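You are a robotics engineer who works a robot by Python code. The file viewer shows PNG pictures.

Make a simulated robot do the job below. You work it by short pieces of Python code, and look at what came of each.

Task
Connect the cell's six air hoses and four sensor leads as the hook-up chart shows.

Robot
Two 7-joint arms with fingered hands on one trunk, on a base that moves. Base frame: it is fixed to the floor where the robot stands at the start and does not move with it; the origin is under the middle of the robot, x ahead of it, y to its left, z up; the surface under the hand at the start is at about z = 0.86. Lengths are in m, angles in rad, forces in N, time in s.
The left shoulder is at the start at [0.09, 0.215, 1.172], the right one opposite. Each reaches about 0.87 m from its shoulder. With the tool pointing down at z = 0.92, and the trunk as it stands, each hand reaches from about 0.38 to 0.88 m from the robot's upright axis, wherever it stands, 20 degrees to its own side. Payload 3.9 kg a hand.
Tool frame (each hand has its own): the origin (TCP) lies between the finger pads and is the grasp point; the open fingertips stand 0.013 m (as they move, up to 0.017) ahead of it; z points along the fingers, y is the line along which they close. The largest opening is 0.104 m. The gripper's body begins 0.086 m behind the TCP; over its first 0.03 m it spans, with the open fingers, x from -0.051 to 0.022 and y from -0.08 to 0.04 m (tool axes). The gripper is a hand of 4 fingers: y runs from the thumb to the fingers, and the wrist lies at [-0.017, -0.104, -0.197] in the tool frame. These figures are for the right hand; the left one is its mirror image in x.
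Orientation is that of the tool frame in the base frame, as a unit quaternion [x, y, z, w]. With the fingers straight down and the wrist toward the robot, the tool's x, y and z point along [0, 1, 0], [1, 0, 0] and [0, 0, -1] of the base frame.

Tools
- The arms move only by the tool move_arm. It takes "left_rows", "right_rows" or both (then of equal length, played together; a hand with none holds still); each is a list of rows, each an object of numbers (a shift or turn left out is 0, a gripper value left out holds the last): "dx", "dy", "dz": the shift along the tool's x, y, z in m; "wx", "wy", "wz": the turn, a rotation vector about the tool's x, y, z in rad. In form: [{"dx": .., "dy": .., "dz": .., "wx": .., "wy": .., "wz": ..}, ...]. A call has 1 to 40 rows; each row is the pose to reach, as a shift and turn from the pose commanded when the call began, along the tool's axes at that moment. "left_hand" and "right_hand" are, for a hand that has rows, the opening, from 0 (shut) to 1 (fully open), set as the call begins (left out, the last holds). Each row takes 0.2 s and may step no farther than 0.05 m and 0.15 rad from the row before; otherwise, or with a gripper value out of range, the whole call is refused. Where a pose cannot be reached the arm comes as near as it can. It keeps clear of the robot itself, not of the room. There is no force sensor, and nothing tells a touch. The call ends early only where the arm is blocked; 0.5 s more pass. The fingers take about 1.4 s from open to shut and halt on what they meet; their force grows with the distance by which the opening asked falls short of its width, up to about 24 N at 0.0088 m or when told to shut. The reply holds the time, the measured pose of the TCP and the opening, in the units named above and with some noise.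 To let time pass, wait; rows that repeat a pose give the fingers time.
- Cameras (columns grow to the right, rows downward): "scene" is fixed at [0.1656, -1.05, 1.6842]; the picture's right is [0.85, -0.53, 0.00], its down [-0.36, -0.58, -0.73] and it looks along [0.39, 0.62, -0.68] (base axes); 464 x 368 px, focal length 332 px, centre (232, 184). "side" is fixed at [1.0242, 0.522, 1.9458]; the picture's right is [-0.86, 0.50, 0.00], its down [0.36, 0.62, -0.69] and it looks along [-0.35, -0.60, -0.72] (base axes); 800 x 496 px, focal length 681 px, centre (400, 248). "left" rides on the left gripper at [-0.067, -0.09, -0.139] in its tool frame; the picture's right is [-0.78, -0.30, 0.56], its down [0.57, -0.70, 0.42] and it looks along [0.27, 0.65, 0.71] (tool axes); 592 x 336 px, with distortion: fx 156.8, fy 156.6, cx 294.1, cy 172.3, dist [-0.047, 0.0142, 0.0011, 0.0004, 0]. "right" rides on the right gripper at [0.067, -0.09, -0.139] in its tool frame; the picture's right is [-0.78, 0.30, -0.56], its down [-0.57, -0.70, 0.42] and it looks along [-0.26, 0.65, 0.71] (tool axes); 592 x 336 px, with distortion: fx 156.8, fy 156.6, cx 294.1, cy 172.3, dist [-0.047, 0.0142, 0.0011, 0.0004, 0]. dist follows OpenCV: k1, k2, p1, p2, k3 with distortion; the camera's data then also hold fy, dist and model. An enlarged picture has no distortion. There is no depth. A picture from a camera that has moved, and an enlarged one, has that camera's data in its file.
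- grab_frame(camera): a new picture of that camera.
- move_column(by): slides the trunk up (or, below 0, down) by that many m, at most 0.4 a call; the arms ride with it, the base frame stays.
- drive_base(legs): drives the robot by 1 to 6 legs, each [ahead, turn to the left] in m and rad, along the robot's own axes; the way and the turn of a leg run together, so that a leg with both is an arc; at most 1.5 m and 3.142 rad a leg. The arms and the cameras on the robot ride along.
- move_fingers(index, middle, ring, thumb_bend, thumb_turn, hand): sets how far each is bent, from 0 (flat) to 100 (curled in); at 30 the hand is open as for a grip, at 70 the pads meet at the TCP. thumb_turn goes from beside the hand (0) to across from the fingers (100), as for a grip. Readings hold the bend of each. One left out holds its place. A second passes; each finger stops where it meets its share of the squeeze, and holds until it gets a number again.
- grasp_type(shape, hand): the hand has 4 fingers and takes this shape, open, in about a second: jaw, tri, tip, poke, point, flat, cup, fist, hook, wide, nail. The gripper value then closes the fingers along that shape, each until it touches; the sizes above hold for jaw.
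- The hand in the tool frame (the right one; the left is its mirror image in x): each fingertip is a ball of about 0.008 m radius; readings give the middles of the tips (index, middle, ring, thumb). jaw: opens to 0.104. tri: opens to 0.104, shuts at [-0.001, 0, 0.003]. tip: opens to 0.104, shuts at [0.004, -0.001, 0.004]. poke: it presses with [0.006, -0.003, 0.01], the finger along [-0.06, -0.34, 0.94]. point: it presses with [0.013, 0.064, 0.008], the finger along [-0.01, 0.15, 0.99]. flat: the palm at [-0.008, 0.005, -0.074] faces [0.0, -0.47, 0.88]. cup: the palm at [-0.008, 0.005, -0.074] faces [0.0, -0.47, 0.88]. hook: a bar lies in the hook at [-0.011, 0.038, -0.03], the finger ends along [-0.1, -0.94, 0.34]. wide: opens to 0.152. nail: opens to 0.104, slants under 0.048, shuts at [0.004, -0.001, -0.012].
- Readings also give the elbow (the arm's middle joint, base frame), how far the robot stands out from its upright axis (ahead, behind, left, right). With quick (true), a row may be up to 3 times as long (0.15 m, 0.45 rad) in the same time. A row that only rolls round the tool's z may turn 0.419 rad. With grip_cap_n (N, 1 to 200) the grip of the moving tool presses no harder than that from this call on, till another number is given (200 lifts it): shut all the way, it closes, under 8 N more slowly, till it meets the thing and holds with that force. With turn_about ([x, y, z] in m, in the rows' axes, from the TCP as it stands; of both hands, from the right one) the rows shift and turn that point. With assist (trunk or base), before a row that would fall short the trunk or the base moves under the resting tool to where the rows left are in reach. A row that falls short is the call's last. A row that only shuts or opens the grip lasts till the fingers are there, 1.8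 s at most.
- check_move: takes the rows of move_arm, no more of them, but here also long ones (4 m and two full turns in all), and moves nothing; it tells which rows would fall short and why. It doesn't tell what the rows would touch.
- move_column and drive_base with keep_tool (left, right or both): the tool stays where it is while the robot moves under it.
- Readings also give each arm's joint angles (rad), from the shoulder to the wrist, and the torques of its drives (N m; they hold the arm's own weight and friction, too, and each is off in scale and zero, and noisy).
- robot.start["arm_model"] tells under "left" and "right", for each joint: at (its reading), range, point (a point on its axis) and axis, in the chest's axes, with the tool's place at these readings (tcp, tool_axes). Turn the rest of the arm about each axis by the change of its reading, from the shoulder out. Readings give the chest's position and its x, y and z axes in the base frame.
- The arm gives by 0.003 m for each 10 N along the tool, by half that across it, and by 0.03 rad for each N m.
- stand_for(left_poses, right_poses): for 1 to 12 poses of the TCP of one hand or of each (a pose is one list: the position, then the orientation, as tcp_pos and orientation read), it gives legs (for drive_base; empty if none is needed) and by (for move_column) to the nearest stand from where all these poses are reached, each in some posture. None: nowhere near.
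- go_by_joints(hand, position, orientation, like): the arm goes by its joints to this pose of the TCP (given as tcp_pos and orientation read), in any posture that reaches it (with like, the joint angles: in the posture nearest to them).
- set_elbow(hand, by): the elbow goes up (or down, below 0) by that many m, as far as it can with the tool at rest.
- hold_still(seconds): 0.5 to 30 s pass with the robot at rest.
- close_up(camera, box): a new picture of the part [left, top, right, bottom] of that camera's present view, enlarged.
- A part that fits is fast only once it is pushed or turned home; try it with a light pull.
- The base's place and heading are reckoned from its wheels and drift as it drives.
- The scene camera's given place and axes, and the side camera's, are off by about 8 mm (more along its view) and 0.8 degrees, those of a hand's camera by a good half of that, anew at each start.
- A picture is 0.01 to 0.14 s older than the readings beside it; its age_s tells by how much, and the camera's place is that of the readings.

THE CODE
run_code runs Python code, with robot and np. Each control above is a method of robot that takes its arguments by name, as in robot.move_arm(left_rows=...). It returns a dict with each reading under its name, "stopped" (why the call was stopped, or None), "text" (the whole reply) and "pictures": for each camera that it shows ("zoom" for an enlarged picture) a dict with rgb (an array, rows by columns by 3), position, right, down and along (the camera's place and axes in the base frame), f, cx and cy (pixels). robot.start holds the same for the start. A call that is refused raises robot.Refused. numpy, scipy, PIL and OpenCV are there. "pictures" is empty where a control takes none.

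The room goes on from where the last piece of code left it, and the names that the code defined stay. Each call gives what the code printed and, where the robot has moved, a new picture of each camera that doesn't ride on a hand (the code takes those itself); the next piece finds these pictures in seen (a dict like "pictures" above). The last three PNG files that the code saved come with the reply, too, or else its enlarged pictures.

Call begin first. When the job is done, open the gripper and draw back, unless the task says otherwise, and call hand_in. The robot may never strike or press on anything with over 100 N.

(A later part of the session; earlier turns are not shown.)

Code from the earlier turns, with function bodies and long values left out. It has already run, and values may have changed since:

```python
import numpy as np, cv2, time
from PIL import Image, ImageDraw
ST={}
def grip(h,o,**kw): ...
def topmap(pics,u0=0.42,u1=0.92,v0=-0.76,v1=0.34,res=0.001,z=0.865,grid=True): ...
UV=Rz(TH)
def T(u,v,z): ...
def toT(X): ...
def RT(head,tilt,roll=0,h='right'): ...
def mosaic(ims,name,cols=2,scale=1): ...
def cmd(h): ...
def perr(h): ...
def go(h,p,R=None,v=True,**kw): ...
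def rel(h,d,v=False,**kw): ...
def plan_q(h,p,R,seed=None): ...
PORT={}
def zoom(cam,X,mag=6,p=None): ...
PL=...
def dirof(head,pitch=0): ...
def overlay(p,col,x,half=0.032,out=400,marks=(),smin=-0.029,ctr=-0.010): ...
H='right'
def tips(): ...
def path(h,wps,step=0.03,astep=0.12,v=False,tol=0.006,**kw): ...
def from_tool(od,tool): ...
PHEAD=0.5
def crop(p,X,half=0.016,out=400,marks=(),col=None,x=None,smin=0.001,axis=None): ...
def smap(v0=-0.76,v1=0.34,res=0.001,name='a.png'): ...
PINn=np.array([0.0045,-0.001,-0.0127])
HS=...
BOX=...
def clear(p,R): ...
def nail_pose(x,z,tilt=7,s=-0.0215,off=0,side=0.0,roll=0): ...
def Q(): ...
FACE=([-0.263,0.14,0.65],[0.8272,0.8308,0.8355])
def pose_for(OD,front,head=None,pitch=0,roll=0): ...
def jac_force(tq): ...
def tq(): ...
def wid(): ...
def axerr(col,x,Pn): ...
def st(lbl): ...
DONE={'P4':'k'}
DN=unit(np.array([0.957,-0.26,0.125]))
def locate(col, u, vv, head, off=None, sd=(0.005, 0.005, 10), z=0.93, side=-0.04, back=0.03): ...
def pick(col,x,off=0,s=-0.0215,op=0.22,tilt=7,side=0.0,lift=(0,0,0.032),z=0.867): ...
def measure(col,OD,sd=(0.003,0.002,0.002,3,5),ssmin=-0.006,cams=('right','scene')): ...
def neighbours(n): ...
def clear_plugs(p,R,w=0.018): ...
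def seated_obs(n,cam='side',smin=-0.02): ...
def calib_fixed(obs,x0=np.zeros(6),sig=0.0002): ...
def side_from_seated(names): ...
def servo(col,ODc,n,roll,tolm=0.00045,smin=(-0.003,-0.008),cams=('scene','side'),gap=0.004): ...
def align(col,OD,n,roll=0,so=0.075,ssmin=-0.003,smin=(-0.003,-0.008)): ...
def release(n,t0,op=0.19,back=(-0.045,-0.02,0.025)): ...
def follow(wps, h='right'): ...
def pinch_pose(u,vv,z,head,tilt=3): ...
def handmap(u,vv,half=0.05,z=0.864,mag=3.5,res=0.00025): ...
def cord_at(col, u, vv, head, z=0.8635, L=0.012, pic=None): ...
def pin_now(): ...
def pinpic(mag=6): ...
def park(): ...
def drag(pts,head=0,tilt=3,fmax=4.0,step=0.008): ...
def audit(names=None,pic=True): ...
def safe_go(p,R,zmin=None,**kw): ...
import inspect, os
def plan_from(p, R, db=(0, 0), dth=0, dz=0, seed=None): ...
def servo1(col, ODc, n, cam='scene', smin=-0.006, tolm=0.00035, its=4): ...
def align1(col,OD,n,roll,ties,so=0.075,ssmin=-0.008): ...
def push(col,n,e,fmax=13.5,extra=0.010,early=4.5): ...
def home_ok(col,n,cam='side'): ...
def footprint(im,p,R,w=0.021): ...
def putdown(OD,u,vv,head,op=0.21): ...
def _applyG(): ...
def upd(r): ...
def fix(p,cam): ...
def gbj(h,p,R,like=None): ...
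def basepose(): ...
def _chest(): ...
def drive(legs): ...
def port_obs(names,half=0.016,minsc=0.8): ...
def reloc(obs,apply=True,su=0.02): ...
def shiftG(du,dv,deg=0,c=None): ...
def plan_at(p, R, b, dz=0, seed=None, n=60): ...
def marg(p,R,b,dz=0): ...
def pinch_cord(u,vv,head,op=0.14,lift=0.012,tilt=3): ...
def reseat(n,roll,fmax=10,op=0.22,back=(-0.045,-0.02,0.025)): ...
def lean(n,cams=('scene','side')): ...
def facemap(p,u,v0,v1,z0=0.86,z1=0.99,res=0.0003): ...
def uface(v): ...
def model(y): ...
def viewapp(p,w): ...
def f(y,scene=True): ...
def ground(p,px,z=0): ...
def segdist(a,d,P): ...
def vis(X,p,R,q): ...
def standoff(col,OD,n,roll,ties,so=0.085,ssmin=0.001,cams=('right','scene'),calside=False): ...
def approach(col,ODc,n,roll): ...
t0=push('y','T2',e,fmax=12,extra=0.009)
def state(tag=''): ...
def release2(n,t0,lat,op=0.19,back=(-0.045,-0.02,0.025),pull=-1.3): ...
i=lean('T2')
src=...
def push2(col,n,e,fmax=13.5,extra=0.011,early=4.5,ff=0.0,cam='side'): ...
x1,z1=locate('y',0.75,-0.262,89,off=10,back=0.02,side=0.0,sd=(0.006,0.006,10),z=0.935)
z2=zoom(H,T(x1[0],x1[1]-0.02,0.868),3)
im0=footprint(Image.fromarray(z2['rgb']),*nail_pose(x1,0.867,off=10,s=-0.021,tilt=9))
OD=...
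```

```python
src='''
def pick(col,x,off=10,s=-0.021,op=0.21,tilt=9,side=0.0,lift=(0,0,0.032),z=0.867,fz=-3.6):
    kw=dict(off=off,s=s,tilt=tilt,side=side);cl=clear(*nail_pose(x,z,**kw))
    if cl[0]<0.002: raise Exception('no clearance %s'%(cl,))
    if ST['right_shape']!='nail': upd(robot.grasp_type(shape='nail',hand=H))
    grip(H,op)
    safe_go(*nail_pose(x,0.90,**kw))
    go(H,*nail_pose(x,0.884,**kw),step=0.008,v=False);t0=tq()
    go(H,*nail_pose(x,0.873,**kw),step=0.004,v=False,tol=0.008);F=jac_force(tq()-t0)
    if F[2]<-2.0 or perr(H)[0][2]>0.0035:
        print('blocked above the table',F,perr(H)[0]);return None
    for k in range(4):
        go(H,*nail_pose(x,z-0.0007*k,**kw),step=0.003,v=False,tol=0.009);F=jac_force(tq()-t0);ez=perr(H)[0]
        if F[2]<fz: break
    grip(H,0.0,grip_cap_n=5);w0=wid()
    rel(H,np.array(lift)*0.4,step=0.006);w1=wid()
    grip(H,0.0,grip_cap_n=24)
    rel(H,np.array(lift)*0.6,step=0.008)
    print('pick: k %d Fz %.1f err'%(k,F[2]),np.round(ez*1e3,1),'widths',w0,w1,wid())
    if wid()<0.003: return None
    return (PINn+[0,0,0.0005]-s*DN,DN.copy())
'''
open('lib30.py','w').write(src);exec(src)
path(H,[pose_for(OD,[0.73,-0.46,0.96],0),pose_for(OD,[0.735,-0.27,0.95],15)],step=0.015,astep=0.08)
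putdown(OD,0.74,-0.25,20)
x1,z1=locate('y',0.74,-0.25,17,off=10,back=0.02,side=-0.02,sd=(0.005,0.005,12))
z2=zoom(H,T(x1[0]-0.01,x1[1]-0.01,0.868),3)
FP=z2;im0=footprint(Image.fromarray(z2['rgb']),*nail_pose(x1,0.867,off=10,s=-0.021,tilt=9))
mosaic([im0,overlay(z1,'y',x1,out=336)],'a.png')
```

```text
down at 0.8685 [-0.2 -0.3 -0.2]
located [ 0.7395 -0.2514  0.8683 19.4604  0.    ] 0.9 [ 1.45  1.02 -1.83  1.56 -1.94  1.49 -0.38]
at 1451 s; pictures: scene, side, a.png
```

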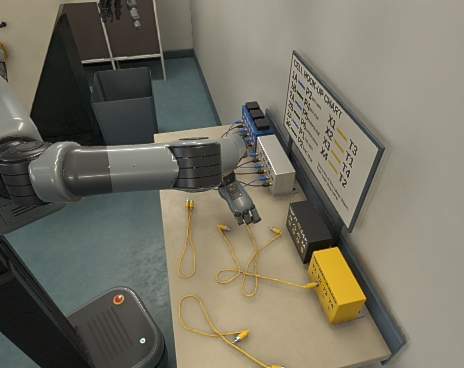

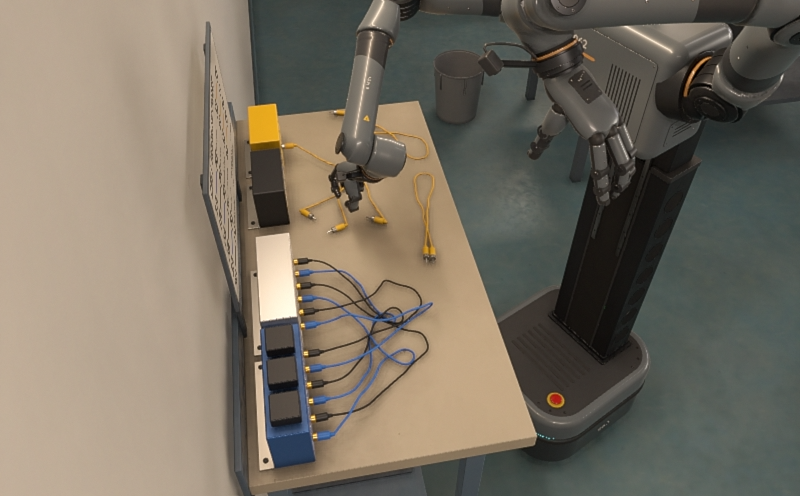

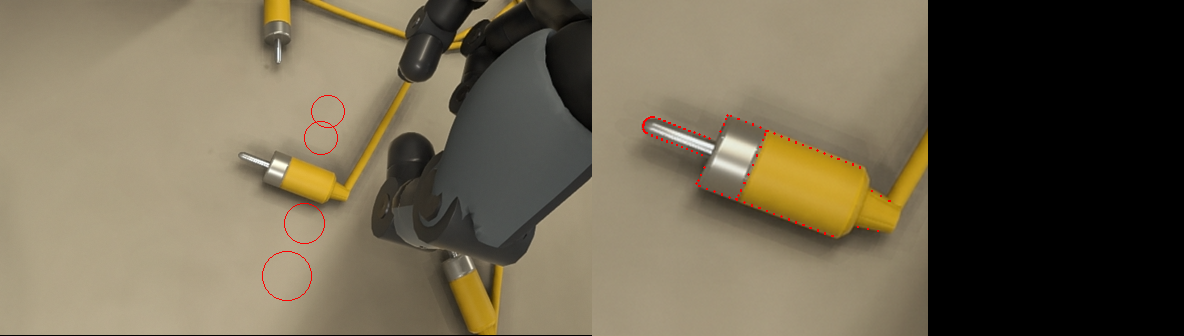

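```python
OD=pick('y',x1,s=-0.0213)
if OD is not None:
    OD0=OD
    path(H,[pose_for(OD0,[0.735,-0.28,0.94],15),pose_for(OD0,[0.72,-0.38,0.96],5),pose_for(OD0,[0.73,-0.47,0.95],0,roll=-15),pose_for(OD0,[0.74,-0.497,0.925],0,roll=-23)],step=0.012,astep=0.08)
    OD,ims=measure('y',OD,ssmin=-0.001,sd=(0.003,0.003,0.003,6,5),cams=('right','scene'));mosaic(ims,'a.png',cols=4);print(Q())
    for r in (-20,-23,-25): print(clear(*pose_for(OD,PORT['T1'],roll=r)),clear_plugs(*pose_for(OD,PORT['T1'],roll=r)))
```

```text
pick: k 1 Fz -4.8 err [-0.2  0.7  2. ] widths 0.014 0.0094 0.0064
held [ 0.7389 -0.4934  0.9208  7.7793 -8.4593] 0.72 (array([ 0.0222, -0.0116, -0.008 ]), array([ 0.8813, -0.4287,  0.1989])) 0.0053
[ 1.32  1.13 -1.94  1.31 -1.9   1.74 -0.3 ]
(-0.0017, 12) (-0.0, 20, 'T2')
(-0.0019, 12) (0.0014, 20, 'T2')
(-0.0019, 12) (0.0024, 20, 'T2')
at 1465 s; pictures: scene, side, a.png
```

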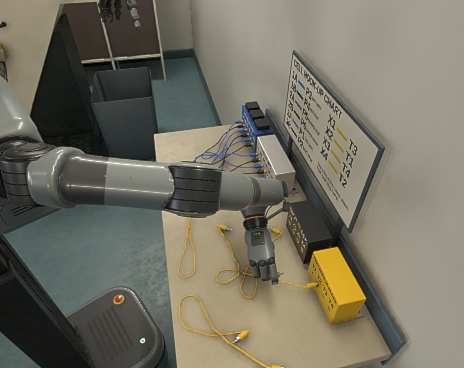

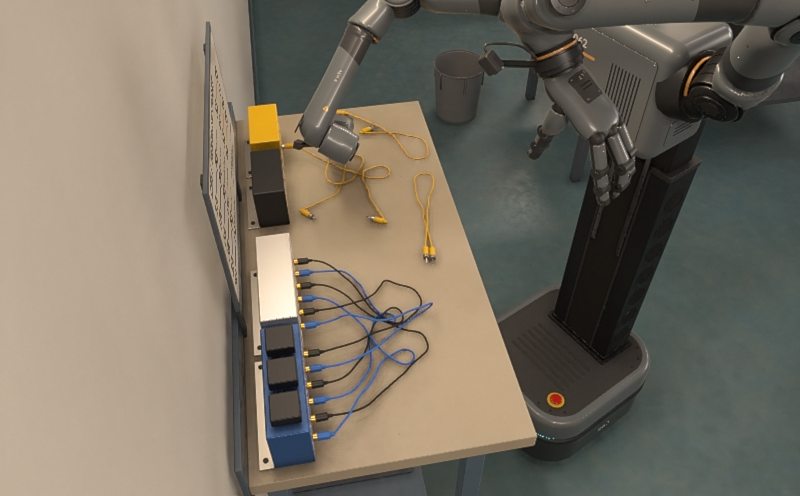

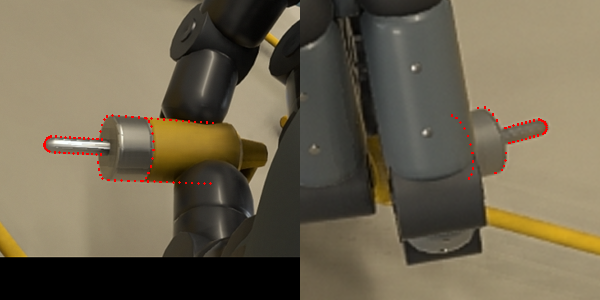

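```python
BOX[3]=(0.0005,0.075,-0.449,-0.296,0.9695);BOX[4]=(0.0005,0.075,-0.628,-0.474,0.9695)
def clear_all(p,R):
    c=(p+HS[:,:3]@R.T)@UV;du=c[:,0]-np.interp(-c[:,1],FACE[0],FACE[1]);D=[]
    for u0,u1,v0,v1,z1 in BOX: D.append(np.linalg.norm(np.stack([np.maximum(np.maximum(u0-du,du-u1),0),np.maximum(np.maximum(v0-c[:,1],c[:,1]-v1),0),np.maximum(c[:,2]-z1,0)],1),axis=1)-HS[:,3])
    D=np.min(D,0);return [(int(i),round(float(D[i])*1e3,1)) for i in np.argsort(D)[:4]]
for r in (-23,-25,-27): print(clear_all(*pose_for(OD,PORT['T1'],roll=r)),clear_plugs(*pose_for(OD,PORT['T1'],roll=r)))
print(tips(),ST['right_bend'])
mosaic([pinpic(6)],'a.png',scale=1.5)
```

```text
[(12, -1.6), (10, -1.0), (9, -0.9), (8, -0.8)] (0.0014, 20, 'T2')
[(12, -1.9), (10, -1.0), (9, -0.9), (8, -0.8)] (0.0024, 20, 'T2')
[(12, -1.9), (10, -1.0), (9, -0.9), (8, -0.8)] (0.0033, 20, 'T2')
[[ 0.0085  0.008  -0.0124]
 [-0.0023 -0.0129 -0.0147]] [75.0, 100.0, 100.0, 50.0, 100.0]
at 1465 s; pictures: a.png
```

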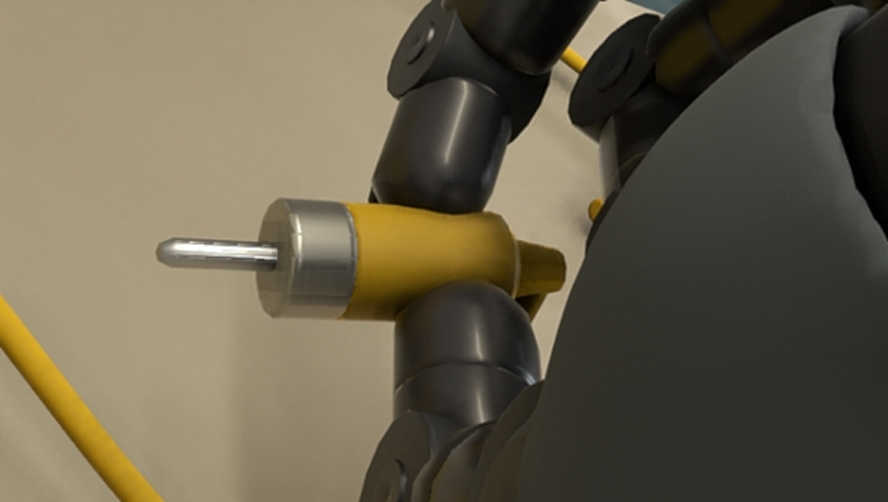

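```python
path(H,[pose_for(OD,[0.73,-0.46,0.96],0),pose_for(OD,[0.735,-0.27,0.95],15)],step=0.015,astep=0.08)
putdown(OD,0.74,-0.25,20)
x1,z1=locate('y',0.74,-0.25,19,off=10,back=0.02,side=-0.02,sd=(0.004,0.004,8))
print(tips(),ST['right_bend'])
OD=pick('y',x1,off=17,s=-0.021,lift=(0,0,0.02));print(tips(),ST['right_bend'])
OD0=OD;OD,ims=measure('y',OD,ssmin=-0.001,sd=(0.003,0.003,0.003,6,5),cams=('right','scene'));mosaic(ims,'a.png',cols=4)
```

```text
down at 0.8685 [-0.1  0.6 -1.7]
located [ 0.7404 -0.2538  0.8683 18.0638 -0.    ] 0.92 [ 1.49  1.03 -1.87  1.57 -1.93  1.46 -0.4 ]
[[ 0.0091  0.0187 -0.0121]
 [ 0.0004 -0.0207 -0.0125]] [72.0, 93.0, 95.0, 50.0, 100.0]
pick: k 1 Fz -5.1 err [-1.  -0.4  0.7] widths 0.0138 0.0103 0.0084
[[ 0.008   0.0087 -0.0121]
 [-0.0012 -0.0135 -0.0142]] [75.0, 100.0, 100.0, 50.0, 100.0]
held [ 0.7365 -0.25    0.8807 38.2284 -3.1218] 0.58 (array([ 0.0229, -0.0051, -0.0046]), array([ 0.9429, -0.2615,  0.2064])) 0.0084
at 1486 s; pictures: scene, side, a.png
```

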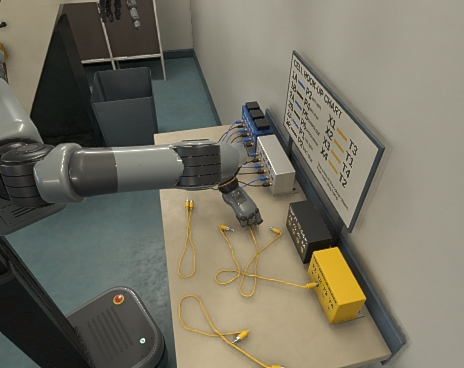

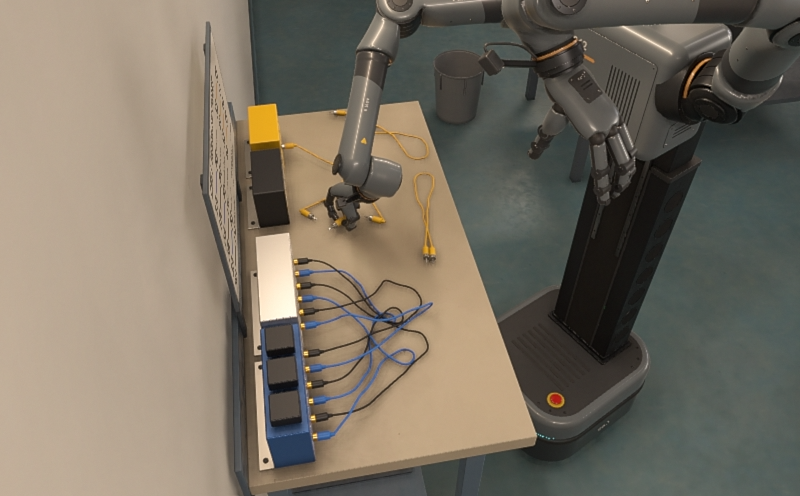

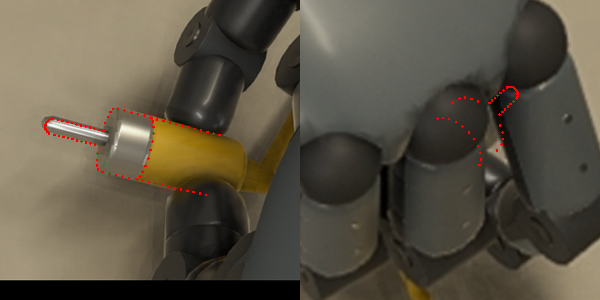

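```python
path(H,[pose_for(OD0,[0.735,-0.28,0.94],15),pose_for(OD0,[0.72,-0.38,0.96],5)],step=0.012,astep=0.08);print(wid(),tips().ravel())
path(H,[pose_for(OD0,[0.73,-0.47,0.95],0,roll=-15),pose_for(OD0,[0.74,-0.497,0.925],0,roll=-23)],step=0.012,astep=0.08);print(wid(),tips().ravel())
OD,ims=measure('y',OD0,ssmin=-0.001,sd=(0.003,0.003,0.003,6,5),cams=('right','scene'));mosaic(ims,'a.png',cols=4);print(Q())
for r in (-20,-23,-25): print(clear_all(*pose_for(OD,PORT['T1'],roll=r)),clear_plugs(*pose_for(OD,PORT['T1'],roll=r)))
```

```text
0.0083 [ 0.008   0.0087 -0.0121 -0.0001 -0.0152 -0.0137]
0.0078 [ 0.008   0.0087 -0.0121 -0.0013 -0.0142 -0.0144]
held [ 0.741  -0.4983  0.9213 -1.1372 -4.1563] 0.77 (array([ 0.0239, -0.0074, -0.0073]), array([ 0.9424, -0.268 ,  0.2003])) 0.0078
[ 1.33  1.12 -1.96  1.29 -1.89  1.73 -0.3 ]
[(10, 6.2), (7, 6.3), (9, 6.4), (8, 6.5)] (0.0004, 1, 'T2')
[(10, 6.2), (7, 6.3), (9, 6.4), (8, 6.5)] (0.0021, 1, 'T2')
[(10, 6.2), (7, 6.3), (9, 6.4), (8, 6.5)] (0.0031, 20, 'T2')
at 1493 s; pictures: scene, side, a.png
```

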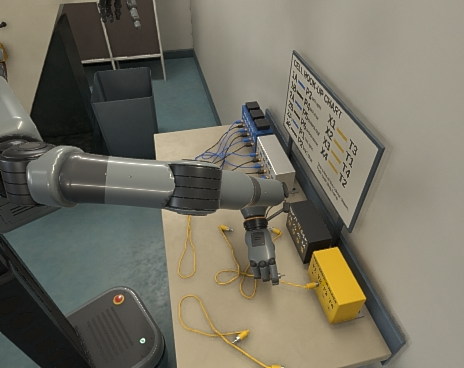

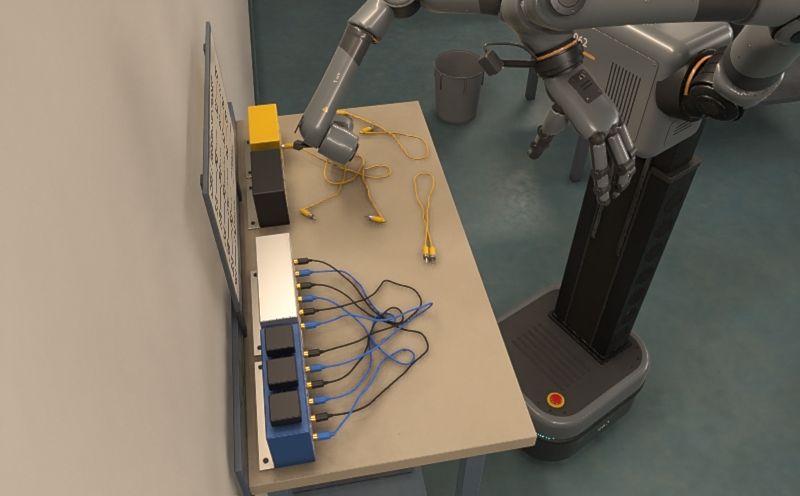

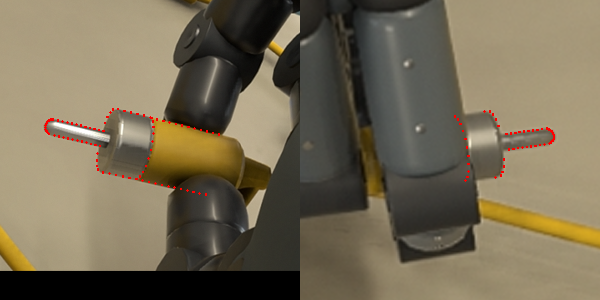

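```python
OD,ODc,ims=standoff('y',OD,'T1',-24,['X3','X4','T1','T3','T4'],so=0.09,ssmin=-0.002)
approach('y',ODc,'T1',-24)
ODc,e,i2=servo1('y',ODc,'T1','scene',smin=-0.002,tolm=0.0003);mosaic(ims+i2+[crop(zoom('side',UV@PORT['T1']),UV@PORT['T1'],0.03,300,marks=[UV@PORT['T1']])],'a.png',cols=5)
```

```text
clear (0.0062, 10) (0.0027, 20, 'T2')
ports ['T1', 'T3', 'T4'] shift [ 0.0003  0.0005 -0.0003] [ 0.0014  0.0006 -0.0047] res 0.03
standoff [ 0.7448 -0.4992  0.9002 -0.5004 -0.6687] 0.8 (array([ 0.0242, -0.0076, -0.0075]), array([ 0.9406, -0.2613,  0.2166])) 0.0078 [ 1.29  1.08 -1.97  1.27 -1.94  1.68 -0.22]
near1 0.44 [-1.04 -0.33 -0.17] [-5.04 -0.32 -0.17]
near1 0.44 [-0.39 -0.03 -0.01] [-5.42 -0.09 -0.05]
at 1497 s; pictures: scene, side, a.png
```

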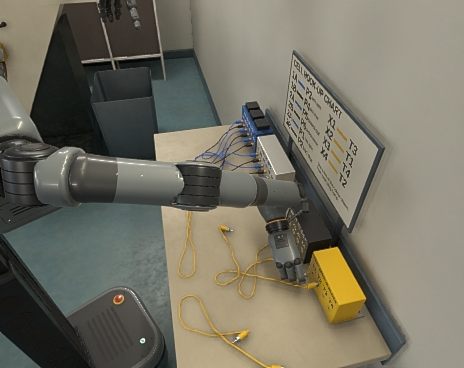

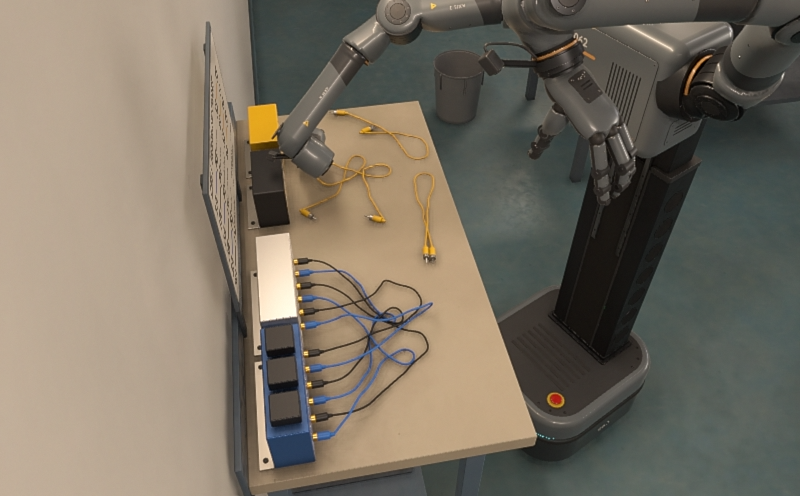

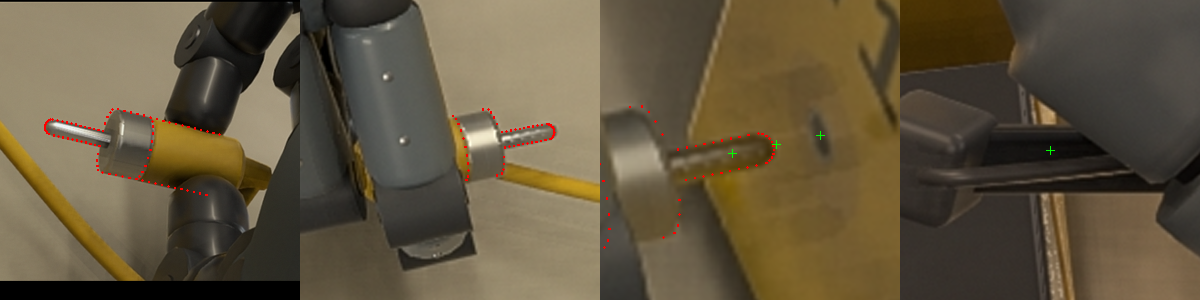

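```python
t0,lat=push2('y','T1',e,ff=0.00015,cam='scene')
```

```text
push -3:0.2(0.0/0.0) -1:0.1(0.0/0.0) 1:0.3(0.0/-1.2) 3:1.3(0.6/-0.9) 5:2.2(1.0/0.8) 7:3.5(0.9/0.2) 9:2.8(1.0/0.1) 11:5.0(0.9/1.3) 13:6.7(0.7/-0.0) 15:7.9(1.0/-0.1) 17:10.0(1.2/-0.3) 19:8.7(1.7/-0.2) 21:11.1(1.5/0.2) 23:14.3(1.8/0.4) F [14.3  0.4 -2.2] [-0.0064 -0.0023 -0.0014] 0.0061
at 1504 s; pictures: scene, side, b.png
```

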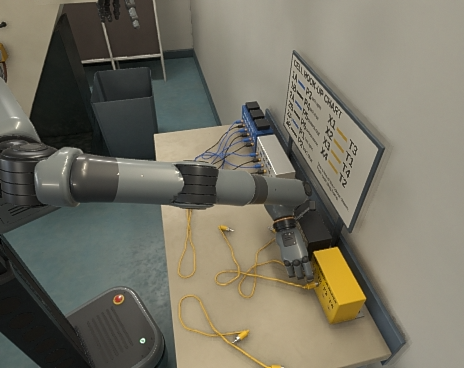

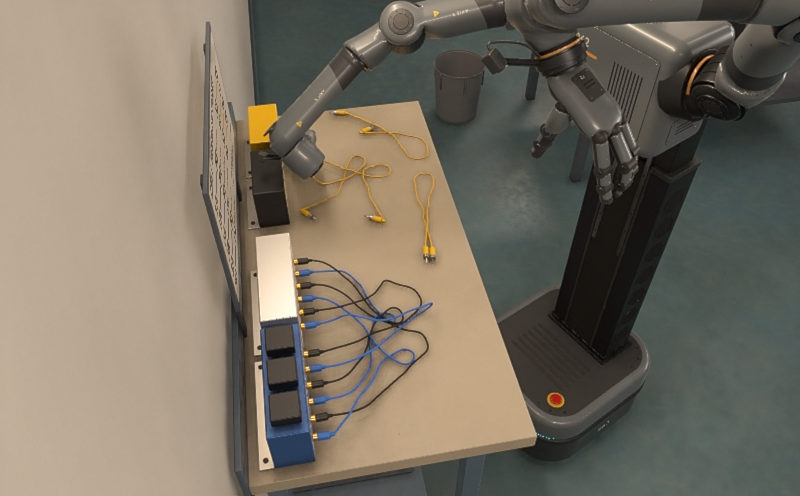

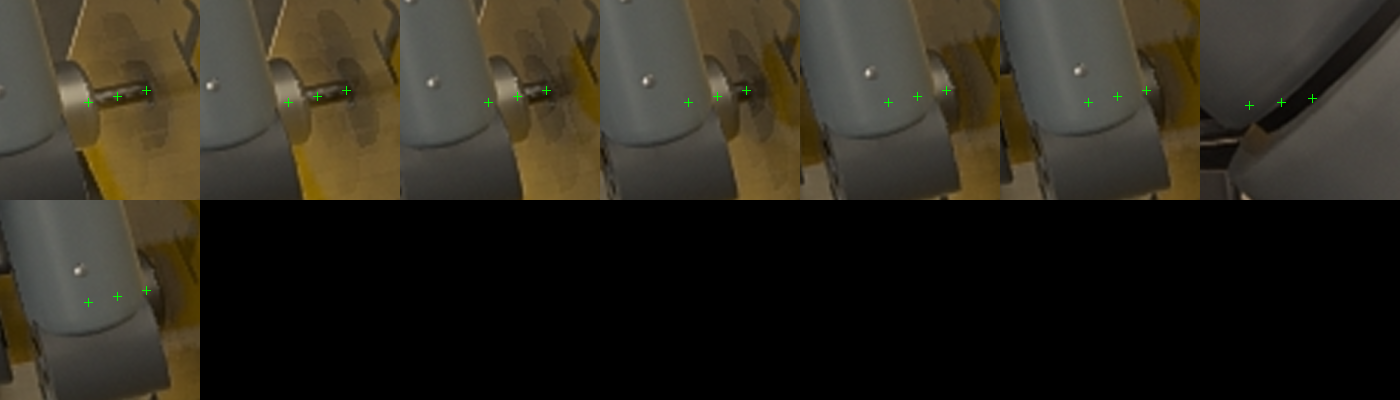

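```python
release2('T1',t0,lat,back=(-0.04,0.0,0.03));DONE['T1']='y'
path(H,[(T(0.66,-0.50,1.04),RT(-10,8)),(T(0.60,-0.70,1.08),RT(-20,8))])
audit(['T1','T2']);os.replace('a.png','b.png');smap(-0.74,-0.08,0.0006)
```

```text
pull [[4.7, 0.6, -1.1], [2.0, 0.2, -0.5], [-1.5, -1.1, -0.8]]
T1 [-0.06 -0.25  0.32] 0.66
T2 [-0.03 -0.01  0.01] 0.68
at 1515 s; pictures: scene, side, c.png, b.png, a.png
```

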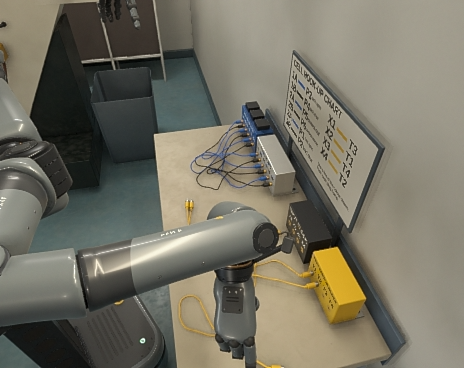

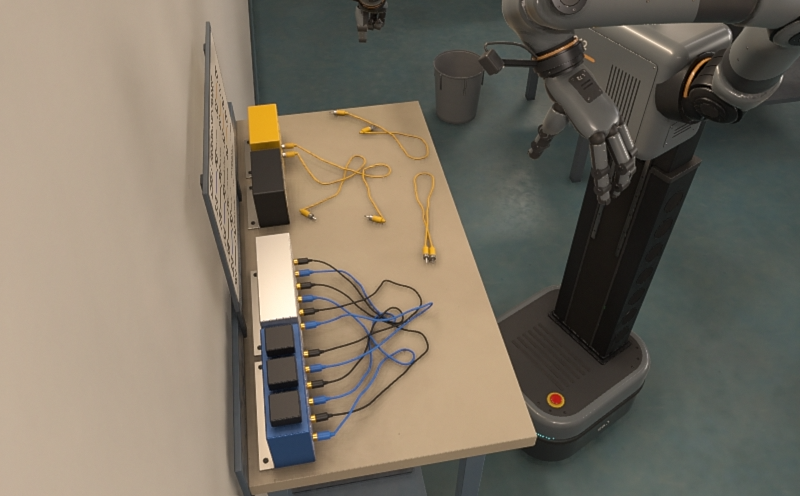

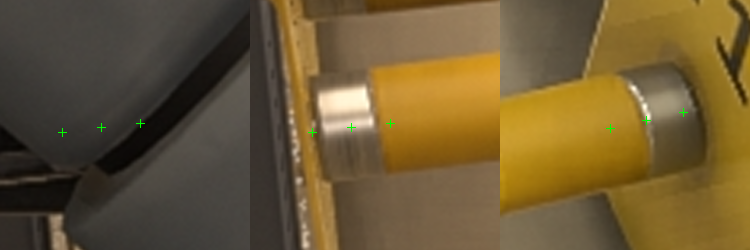

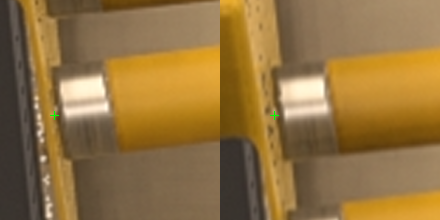

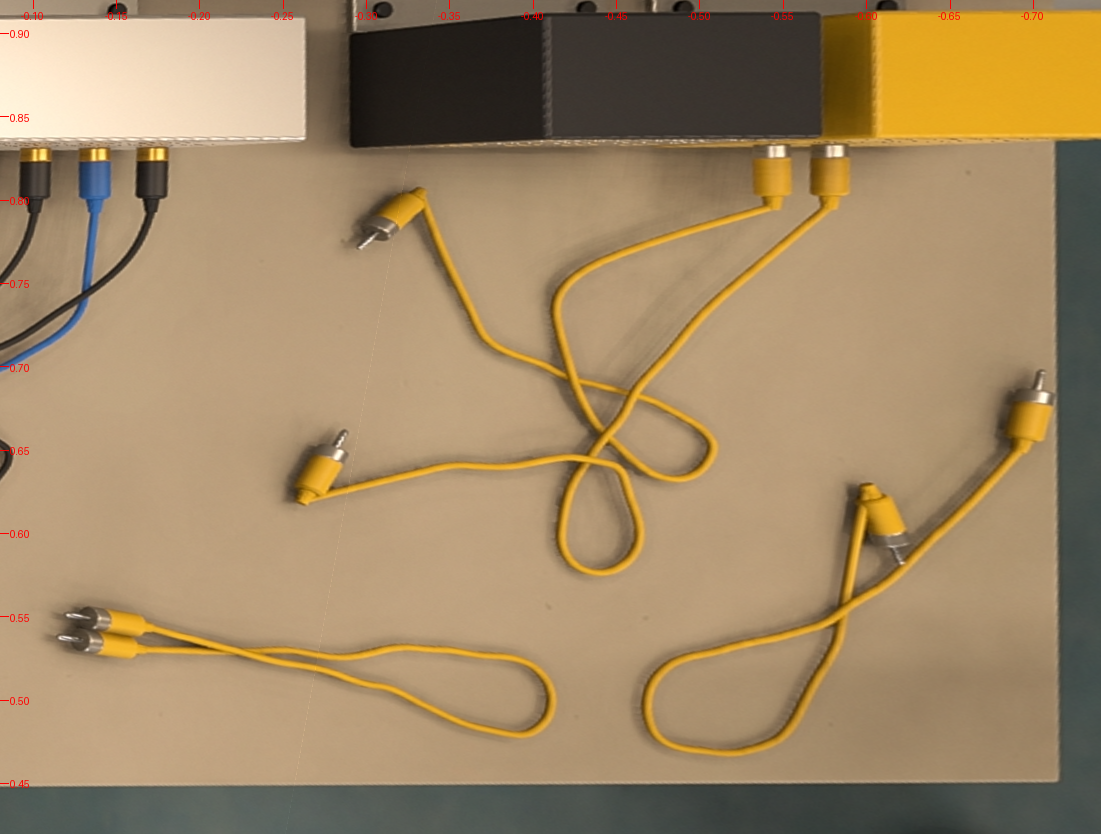

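```python
src='''
def laydown(u,vv,head,L=0.05,tilt=4):
    # (u,vv): where the pinch ends; comes in from ahead along the heading
    d=np.array([np.cos(np.radians(head)),np.sin(np.radians(head))]);zt=0.916+max(0,L-0.03)*0.45
    pts=[(0.062,zt+0.025),(0.062,zt+0.002),(0.047,zt-0.006),(0.029,0.903),(0.014,0.888),(0.004,0.876),(0.0,0.871)]
    path(H,[pinch_pose(u+a*d[0],vv+a*d[1],z,head,tilt) for a,z in pts[:1]],step=0.012,astep=0.08);upd(robot.hold_still(seconds=0.6))
    path(H,[pinch_pose(u+a*d[0],vv+a*d[1],z,head,tilt) for a,z in pts[1:]],step=0.007)
    grip(H,0.21,grip_cap_n=5);rel(H,[0,0,0.015],step=0.005);rel(H,[0,0,0.03])
    return u+(L+0.036)*d[0],vv+(L+0.036)*d[1]
def survey(col,u,vv,head,sd=(0.008,0.008,20),off=16,**kw):
    global FP
    x1,z1=locate(col,u,vv,head,off=10,back=0.02,side=-0.02,sd=sd,**kw)
    FP=zoom(H,UV@x1[:3]-0.015*dirof(x1[3]),3);im0=footprint(Image.fromarray(FP['rgb']),*nail_pose(x1,0.867,off=off,s=-0.021,tilt=9))
    mosaic([im0,overlay(z1,col,x1,out=336)],'a.png');p,R=nail_pose(x1,0.867,off=off,s=-0.021,tilt=9);print(clear(p,R),clear_plugs(p,R),round(plan_q(H,p,R)[2],2))
    return x1
'''
open('lib31.py','w').write(src);exec(src)
grip(H,0.14)
path(H,[(T(0.66,-0.48,1.05),RT(5,6)),(T(0.72,-0.385,0.97),RT(20,6)),pinch_pose(0.735,-0.375,0.93,22,5)],step=0.03)
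c,sc,p=cord_at('y',0.766,-0.349,23,z=0.863,L=0.009);print(c,sc,clear(*pinch_pose(c[0],c[1],0.8665,20,4)))
pinch_cord(c[0],c[1],20,op=0.125,tilt=4,lift=0.02)
im0=pinpic(3)
drag([(0.75,-0.345,0.93),(0.735,-0.30,0.95)],head=15,tilt=4,step=0.012,fmax=6)
u_,v_=laydown(0.675,-0.232,8,L=0.04)
x1=survey('y',u_,v_,8)
```

```text
[ 0.7663 -0.3497  0.863 ] 0.9864200073129991 (0.0374, 2)
Fz -3.717566564738984 [0.0007 0.0001 0.0018]
width 0.0026 [ 0.0081  0.0063 -0.0123  0.0013 -0.0088 -0.0143]
width 0.0 [ 0.0069  0.0043 -0.0119  0.0015 -0.0097 -0.0137]
(0.75, -0.345, 0.93) dF [-0.4  0.6  0.8] err [-0.4 -2.6  0.4] [ 1.42  1.12 -1.85  1.4  -1.86  1.43 -0.68]
(0.735, -0.3, 0.95) dF [-0.2  0.2  0.5] err [-0.6 -1.8 -2.3] [ 1.46  1.04 -1.82  1.42 -1.83  1.51 -0.63]
located [ 0.7461 -0.1928  0.8683  2.6381  0.    ] 0.87 [ 1.43  0.87 -1.78  1.35 -1.85  1.57 -0.31]
(0.0723, 17) (0.074, 8, 'P6') 0.5
at 1540 s; pictures: scene, side, a.png
```

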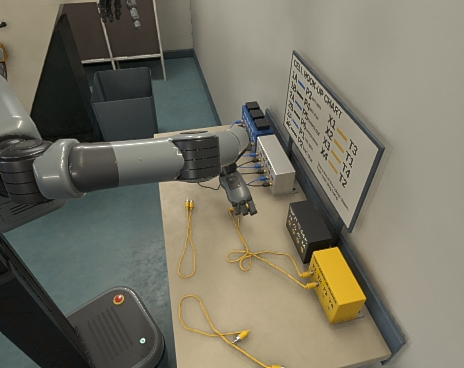

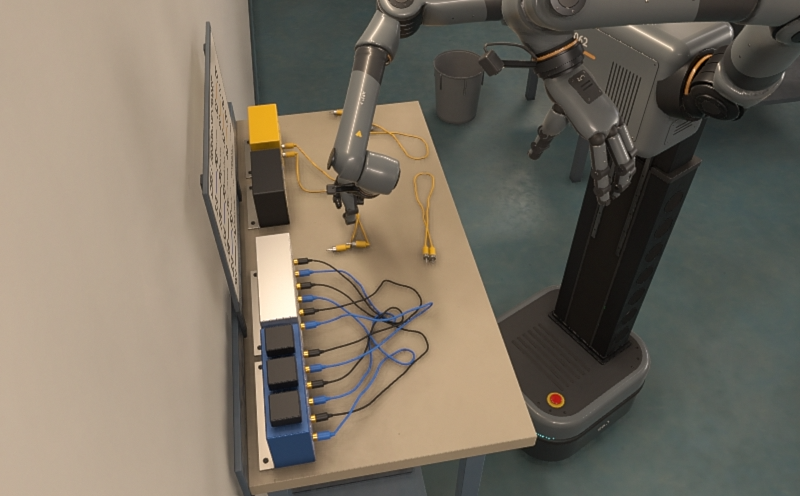

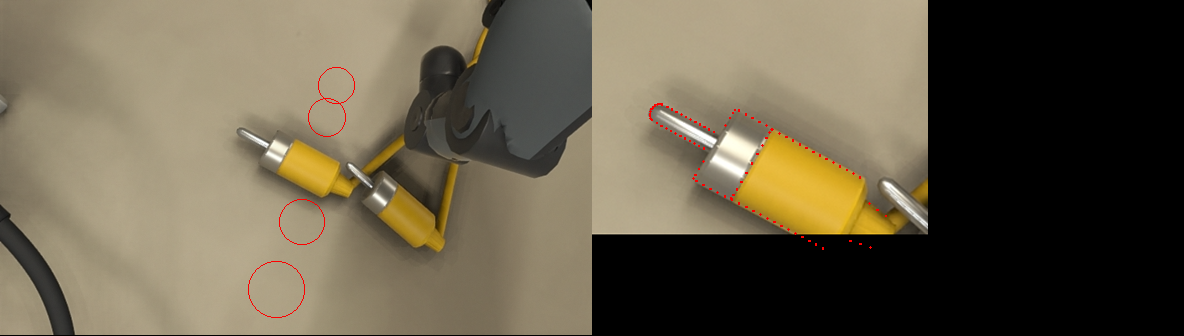

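```python
path(H,[(T(0.62,-0.28,1.03),RT(-20,8)),(T(0.56,-0.38,1.02),RT(-10,8))],step=0.03)
z=zoom(H,T(0.70,-0.36,0.865),1.7)
topmap([z],u0=0.56,u1=0.85,v0=-0.56,v1=-0.15,res=0.0004,z=0.864).save('a.png')
mosaic([zoom('side',T(0.68,-0.36,0.87),5)],'b.png',scale=1.3)
```

```text
at 1543 s; pictures: scene, side, a.png, b.png
```

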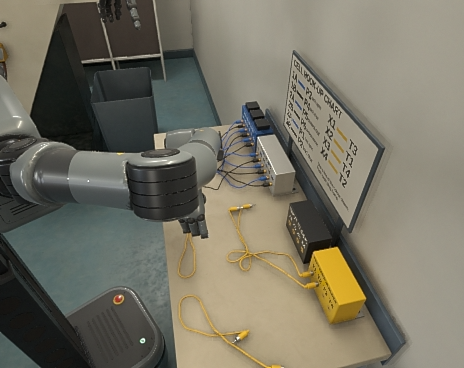

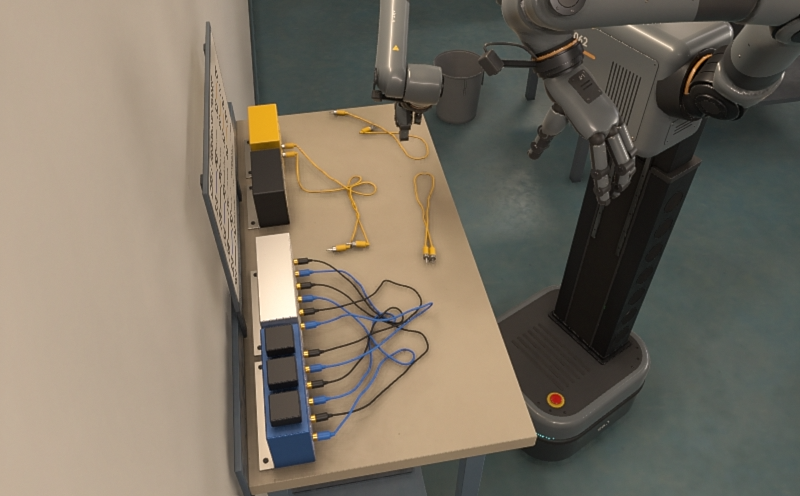

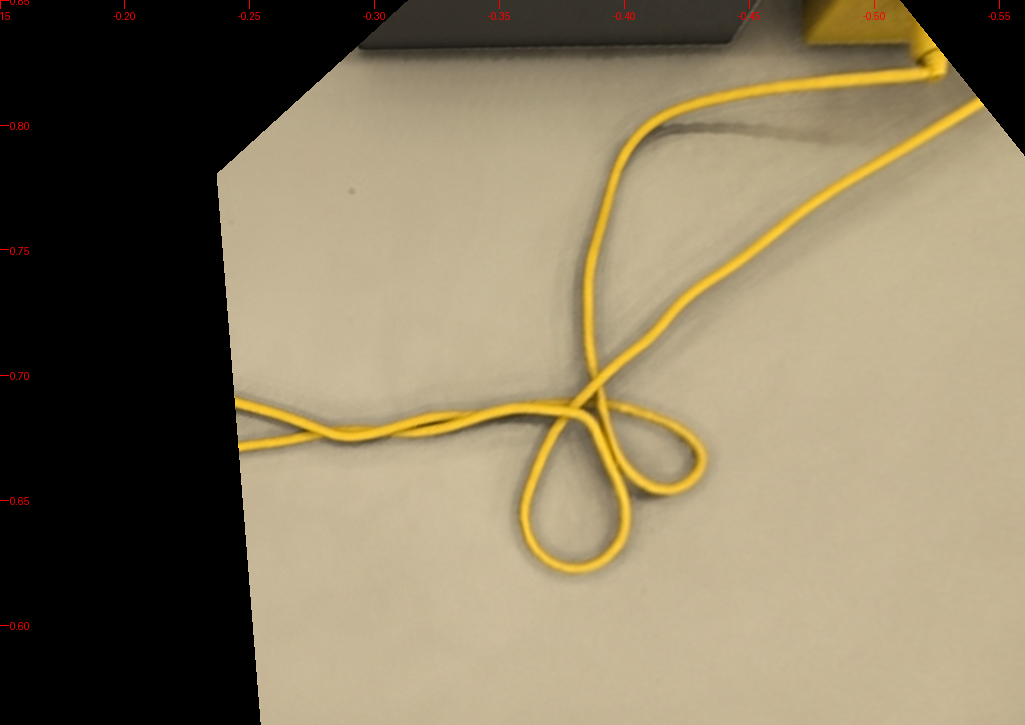

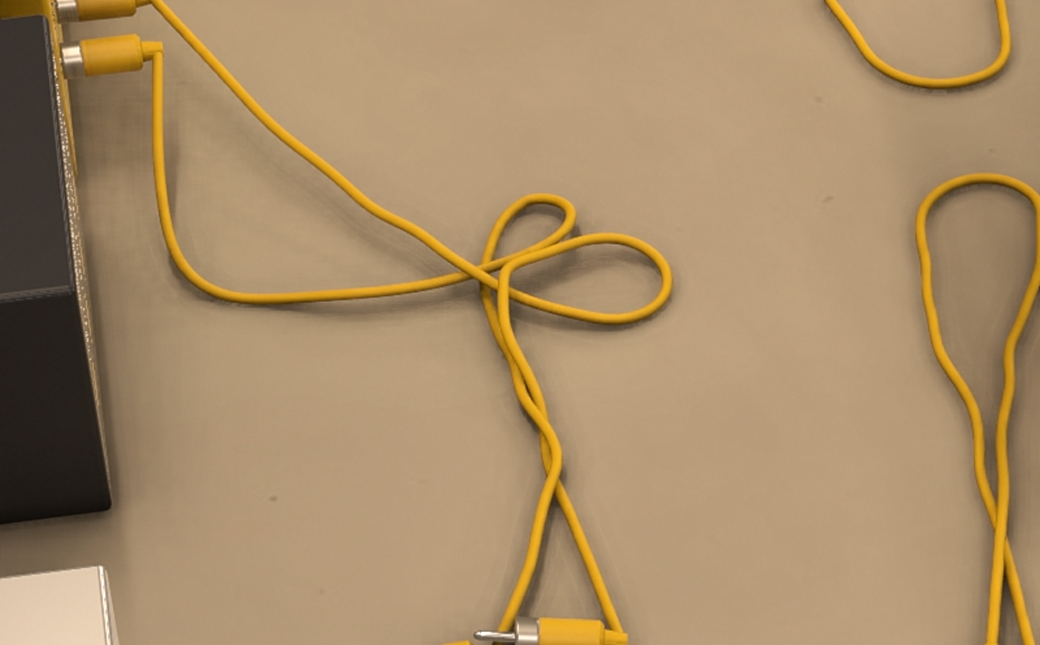

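```python
go(H,T(0.60,-0.40,0.965),RT(15,8),v=False)
za=zoom(H,T(0.683,-0.36,0.866),6);zb=zoom(H,T(0.683,-0.30,0.866),6);zc=zoom(H,T(0.69,-0.23,0.866),4)
mosaic([za,zb,zc,cv2.resize(zoom('scene',T(0.683,-0.31,0.866),6)['rgb'],(424,336))],'a.png',scale=1.4)
```

```text
at 1544 s; pictures: scene, side, a.png
```

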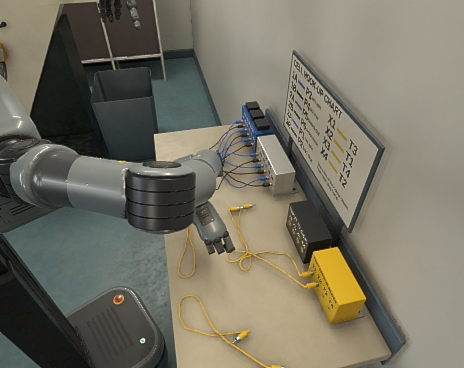

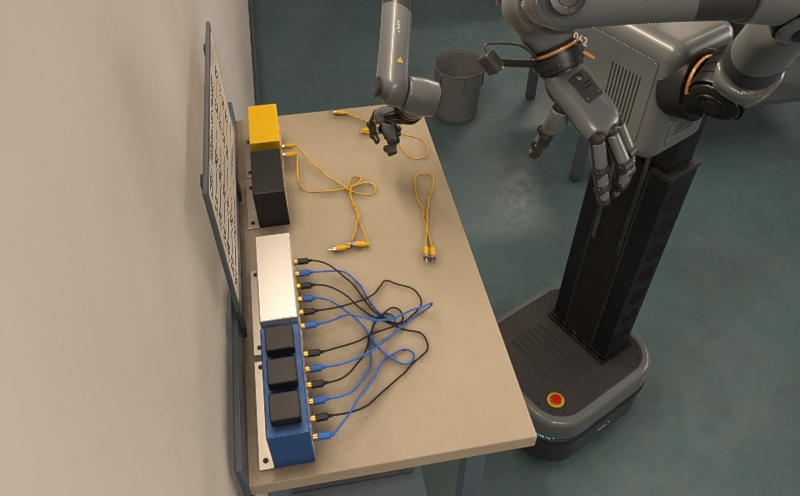

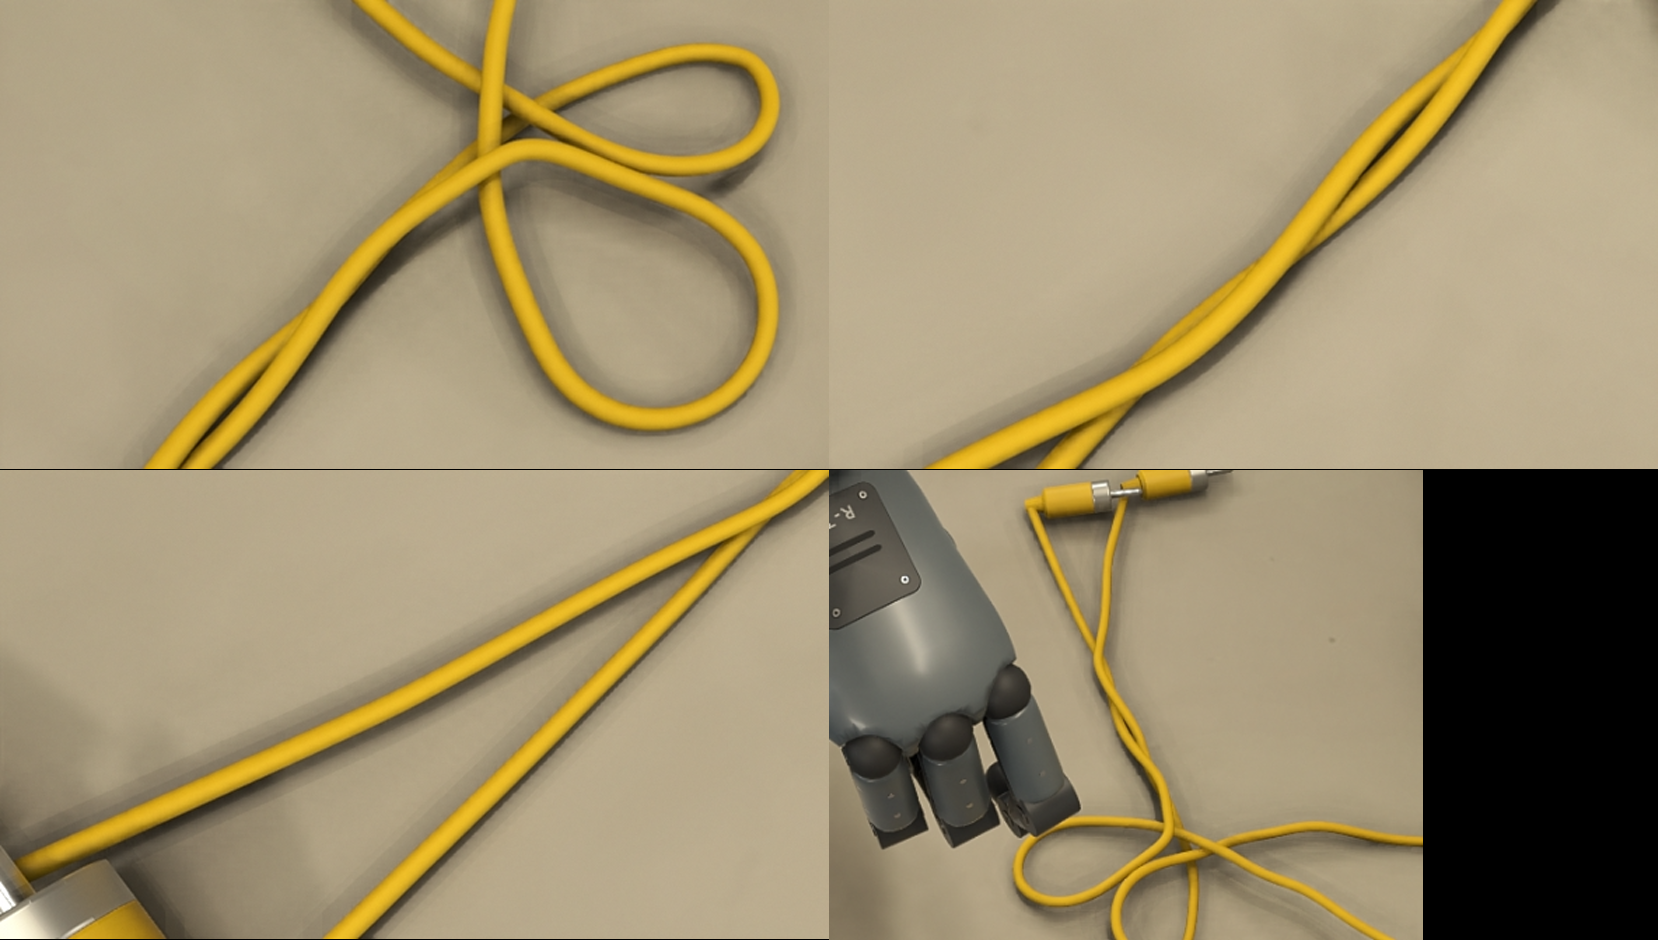

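```python
x1=survey('y',0.746,-0.193,3,sd=(0.003,0.003,5));os.replace('a.png','b.png')
OD=pick('y',x1,off=16,s=-0.021);print(tips().ravel())
if OD is not None:
    OD0=OD
    path(H,[pose_for(OD0,[0.745,-0.22,0.93],5),pose_for(OD0,[0.745,-0.30,0.94],0),pose_for(OD0,[0.74,-0.352,0.92],0,roll=-3)],step=0.012,astep=0.08)
    OD,ims=measure('y',OD0,ssmin=-0.001,sd=(0.003,0.003,0.003,6,5),cams=('right','scene','side'));mosaic(ims,'a.png',cols=4);print(Q())
    print(clear_all(*pose_for(OD,PORT['X2'],roll=-3)))
```

```text
located [ 0.745  -0.1928  0.8683  3.3299 -0.    ] 0.92 [ 1.42  0.75 -1.75  1.23 -1.79  1.63 -0.27]
(0.0742, 17) (0.0756, 8, 'P6') 0.5
pick: k 1 Fz -4.1 err [0.3 0.1 2. ] widths 0.0141 0.0096 0.0083
[ 0.0078  0.0094 -0.0118 -0.0016 -0.0137 -0.0146]
held [ 0.7421 -0.3531  0.9185 -5.7098 -5.8632] 0.63 (array([ 0.0268, -0.0071, -0.0088]), array([ 0.9589, -0.1669,  0.2296])) 0.0082
[ 1.32  1.01 -1.76  1.25 -1.72  1.65 -0.27]
[(6, 12.6), (7, 13.7), (8, 14.5), (9, 14.7)]
at 1558 s; pictures: scene, side, b.png, a.png
```

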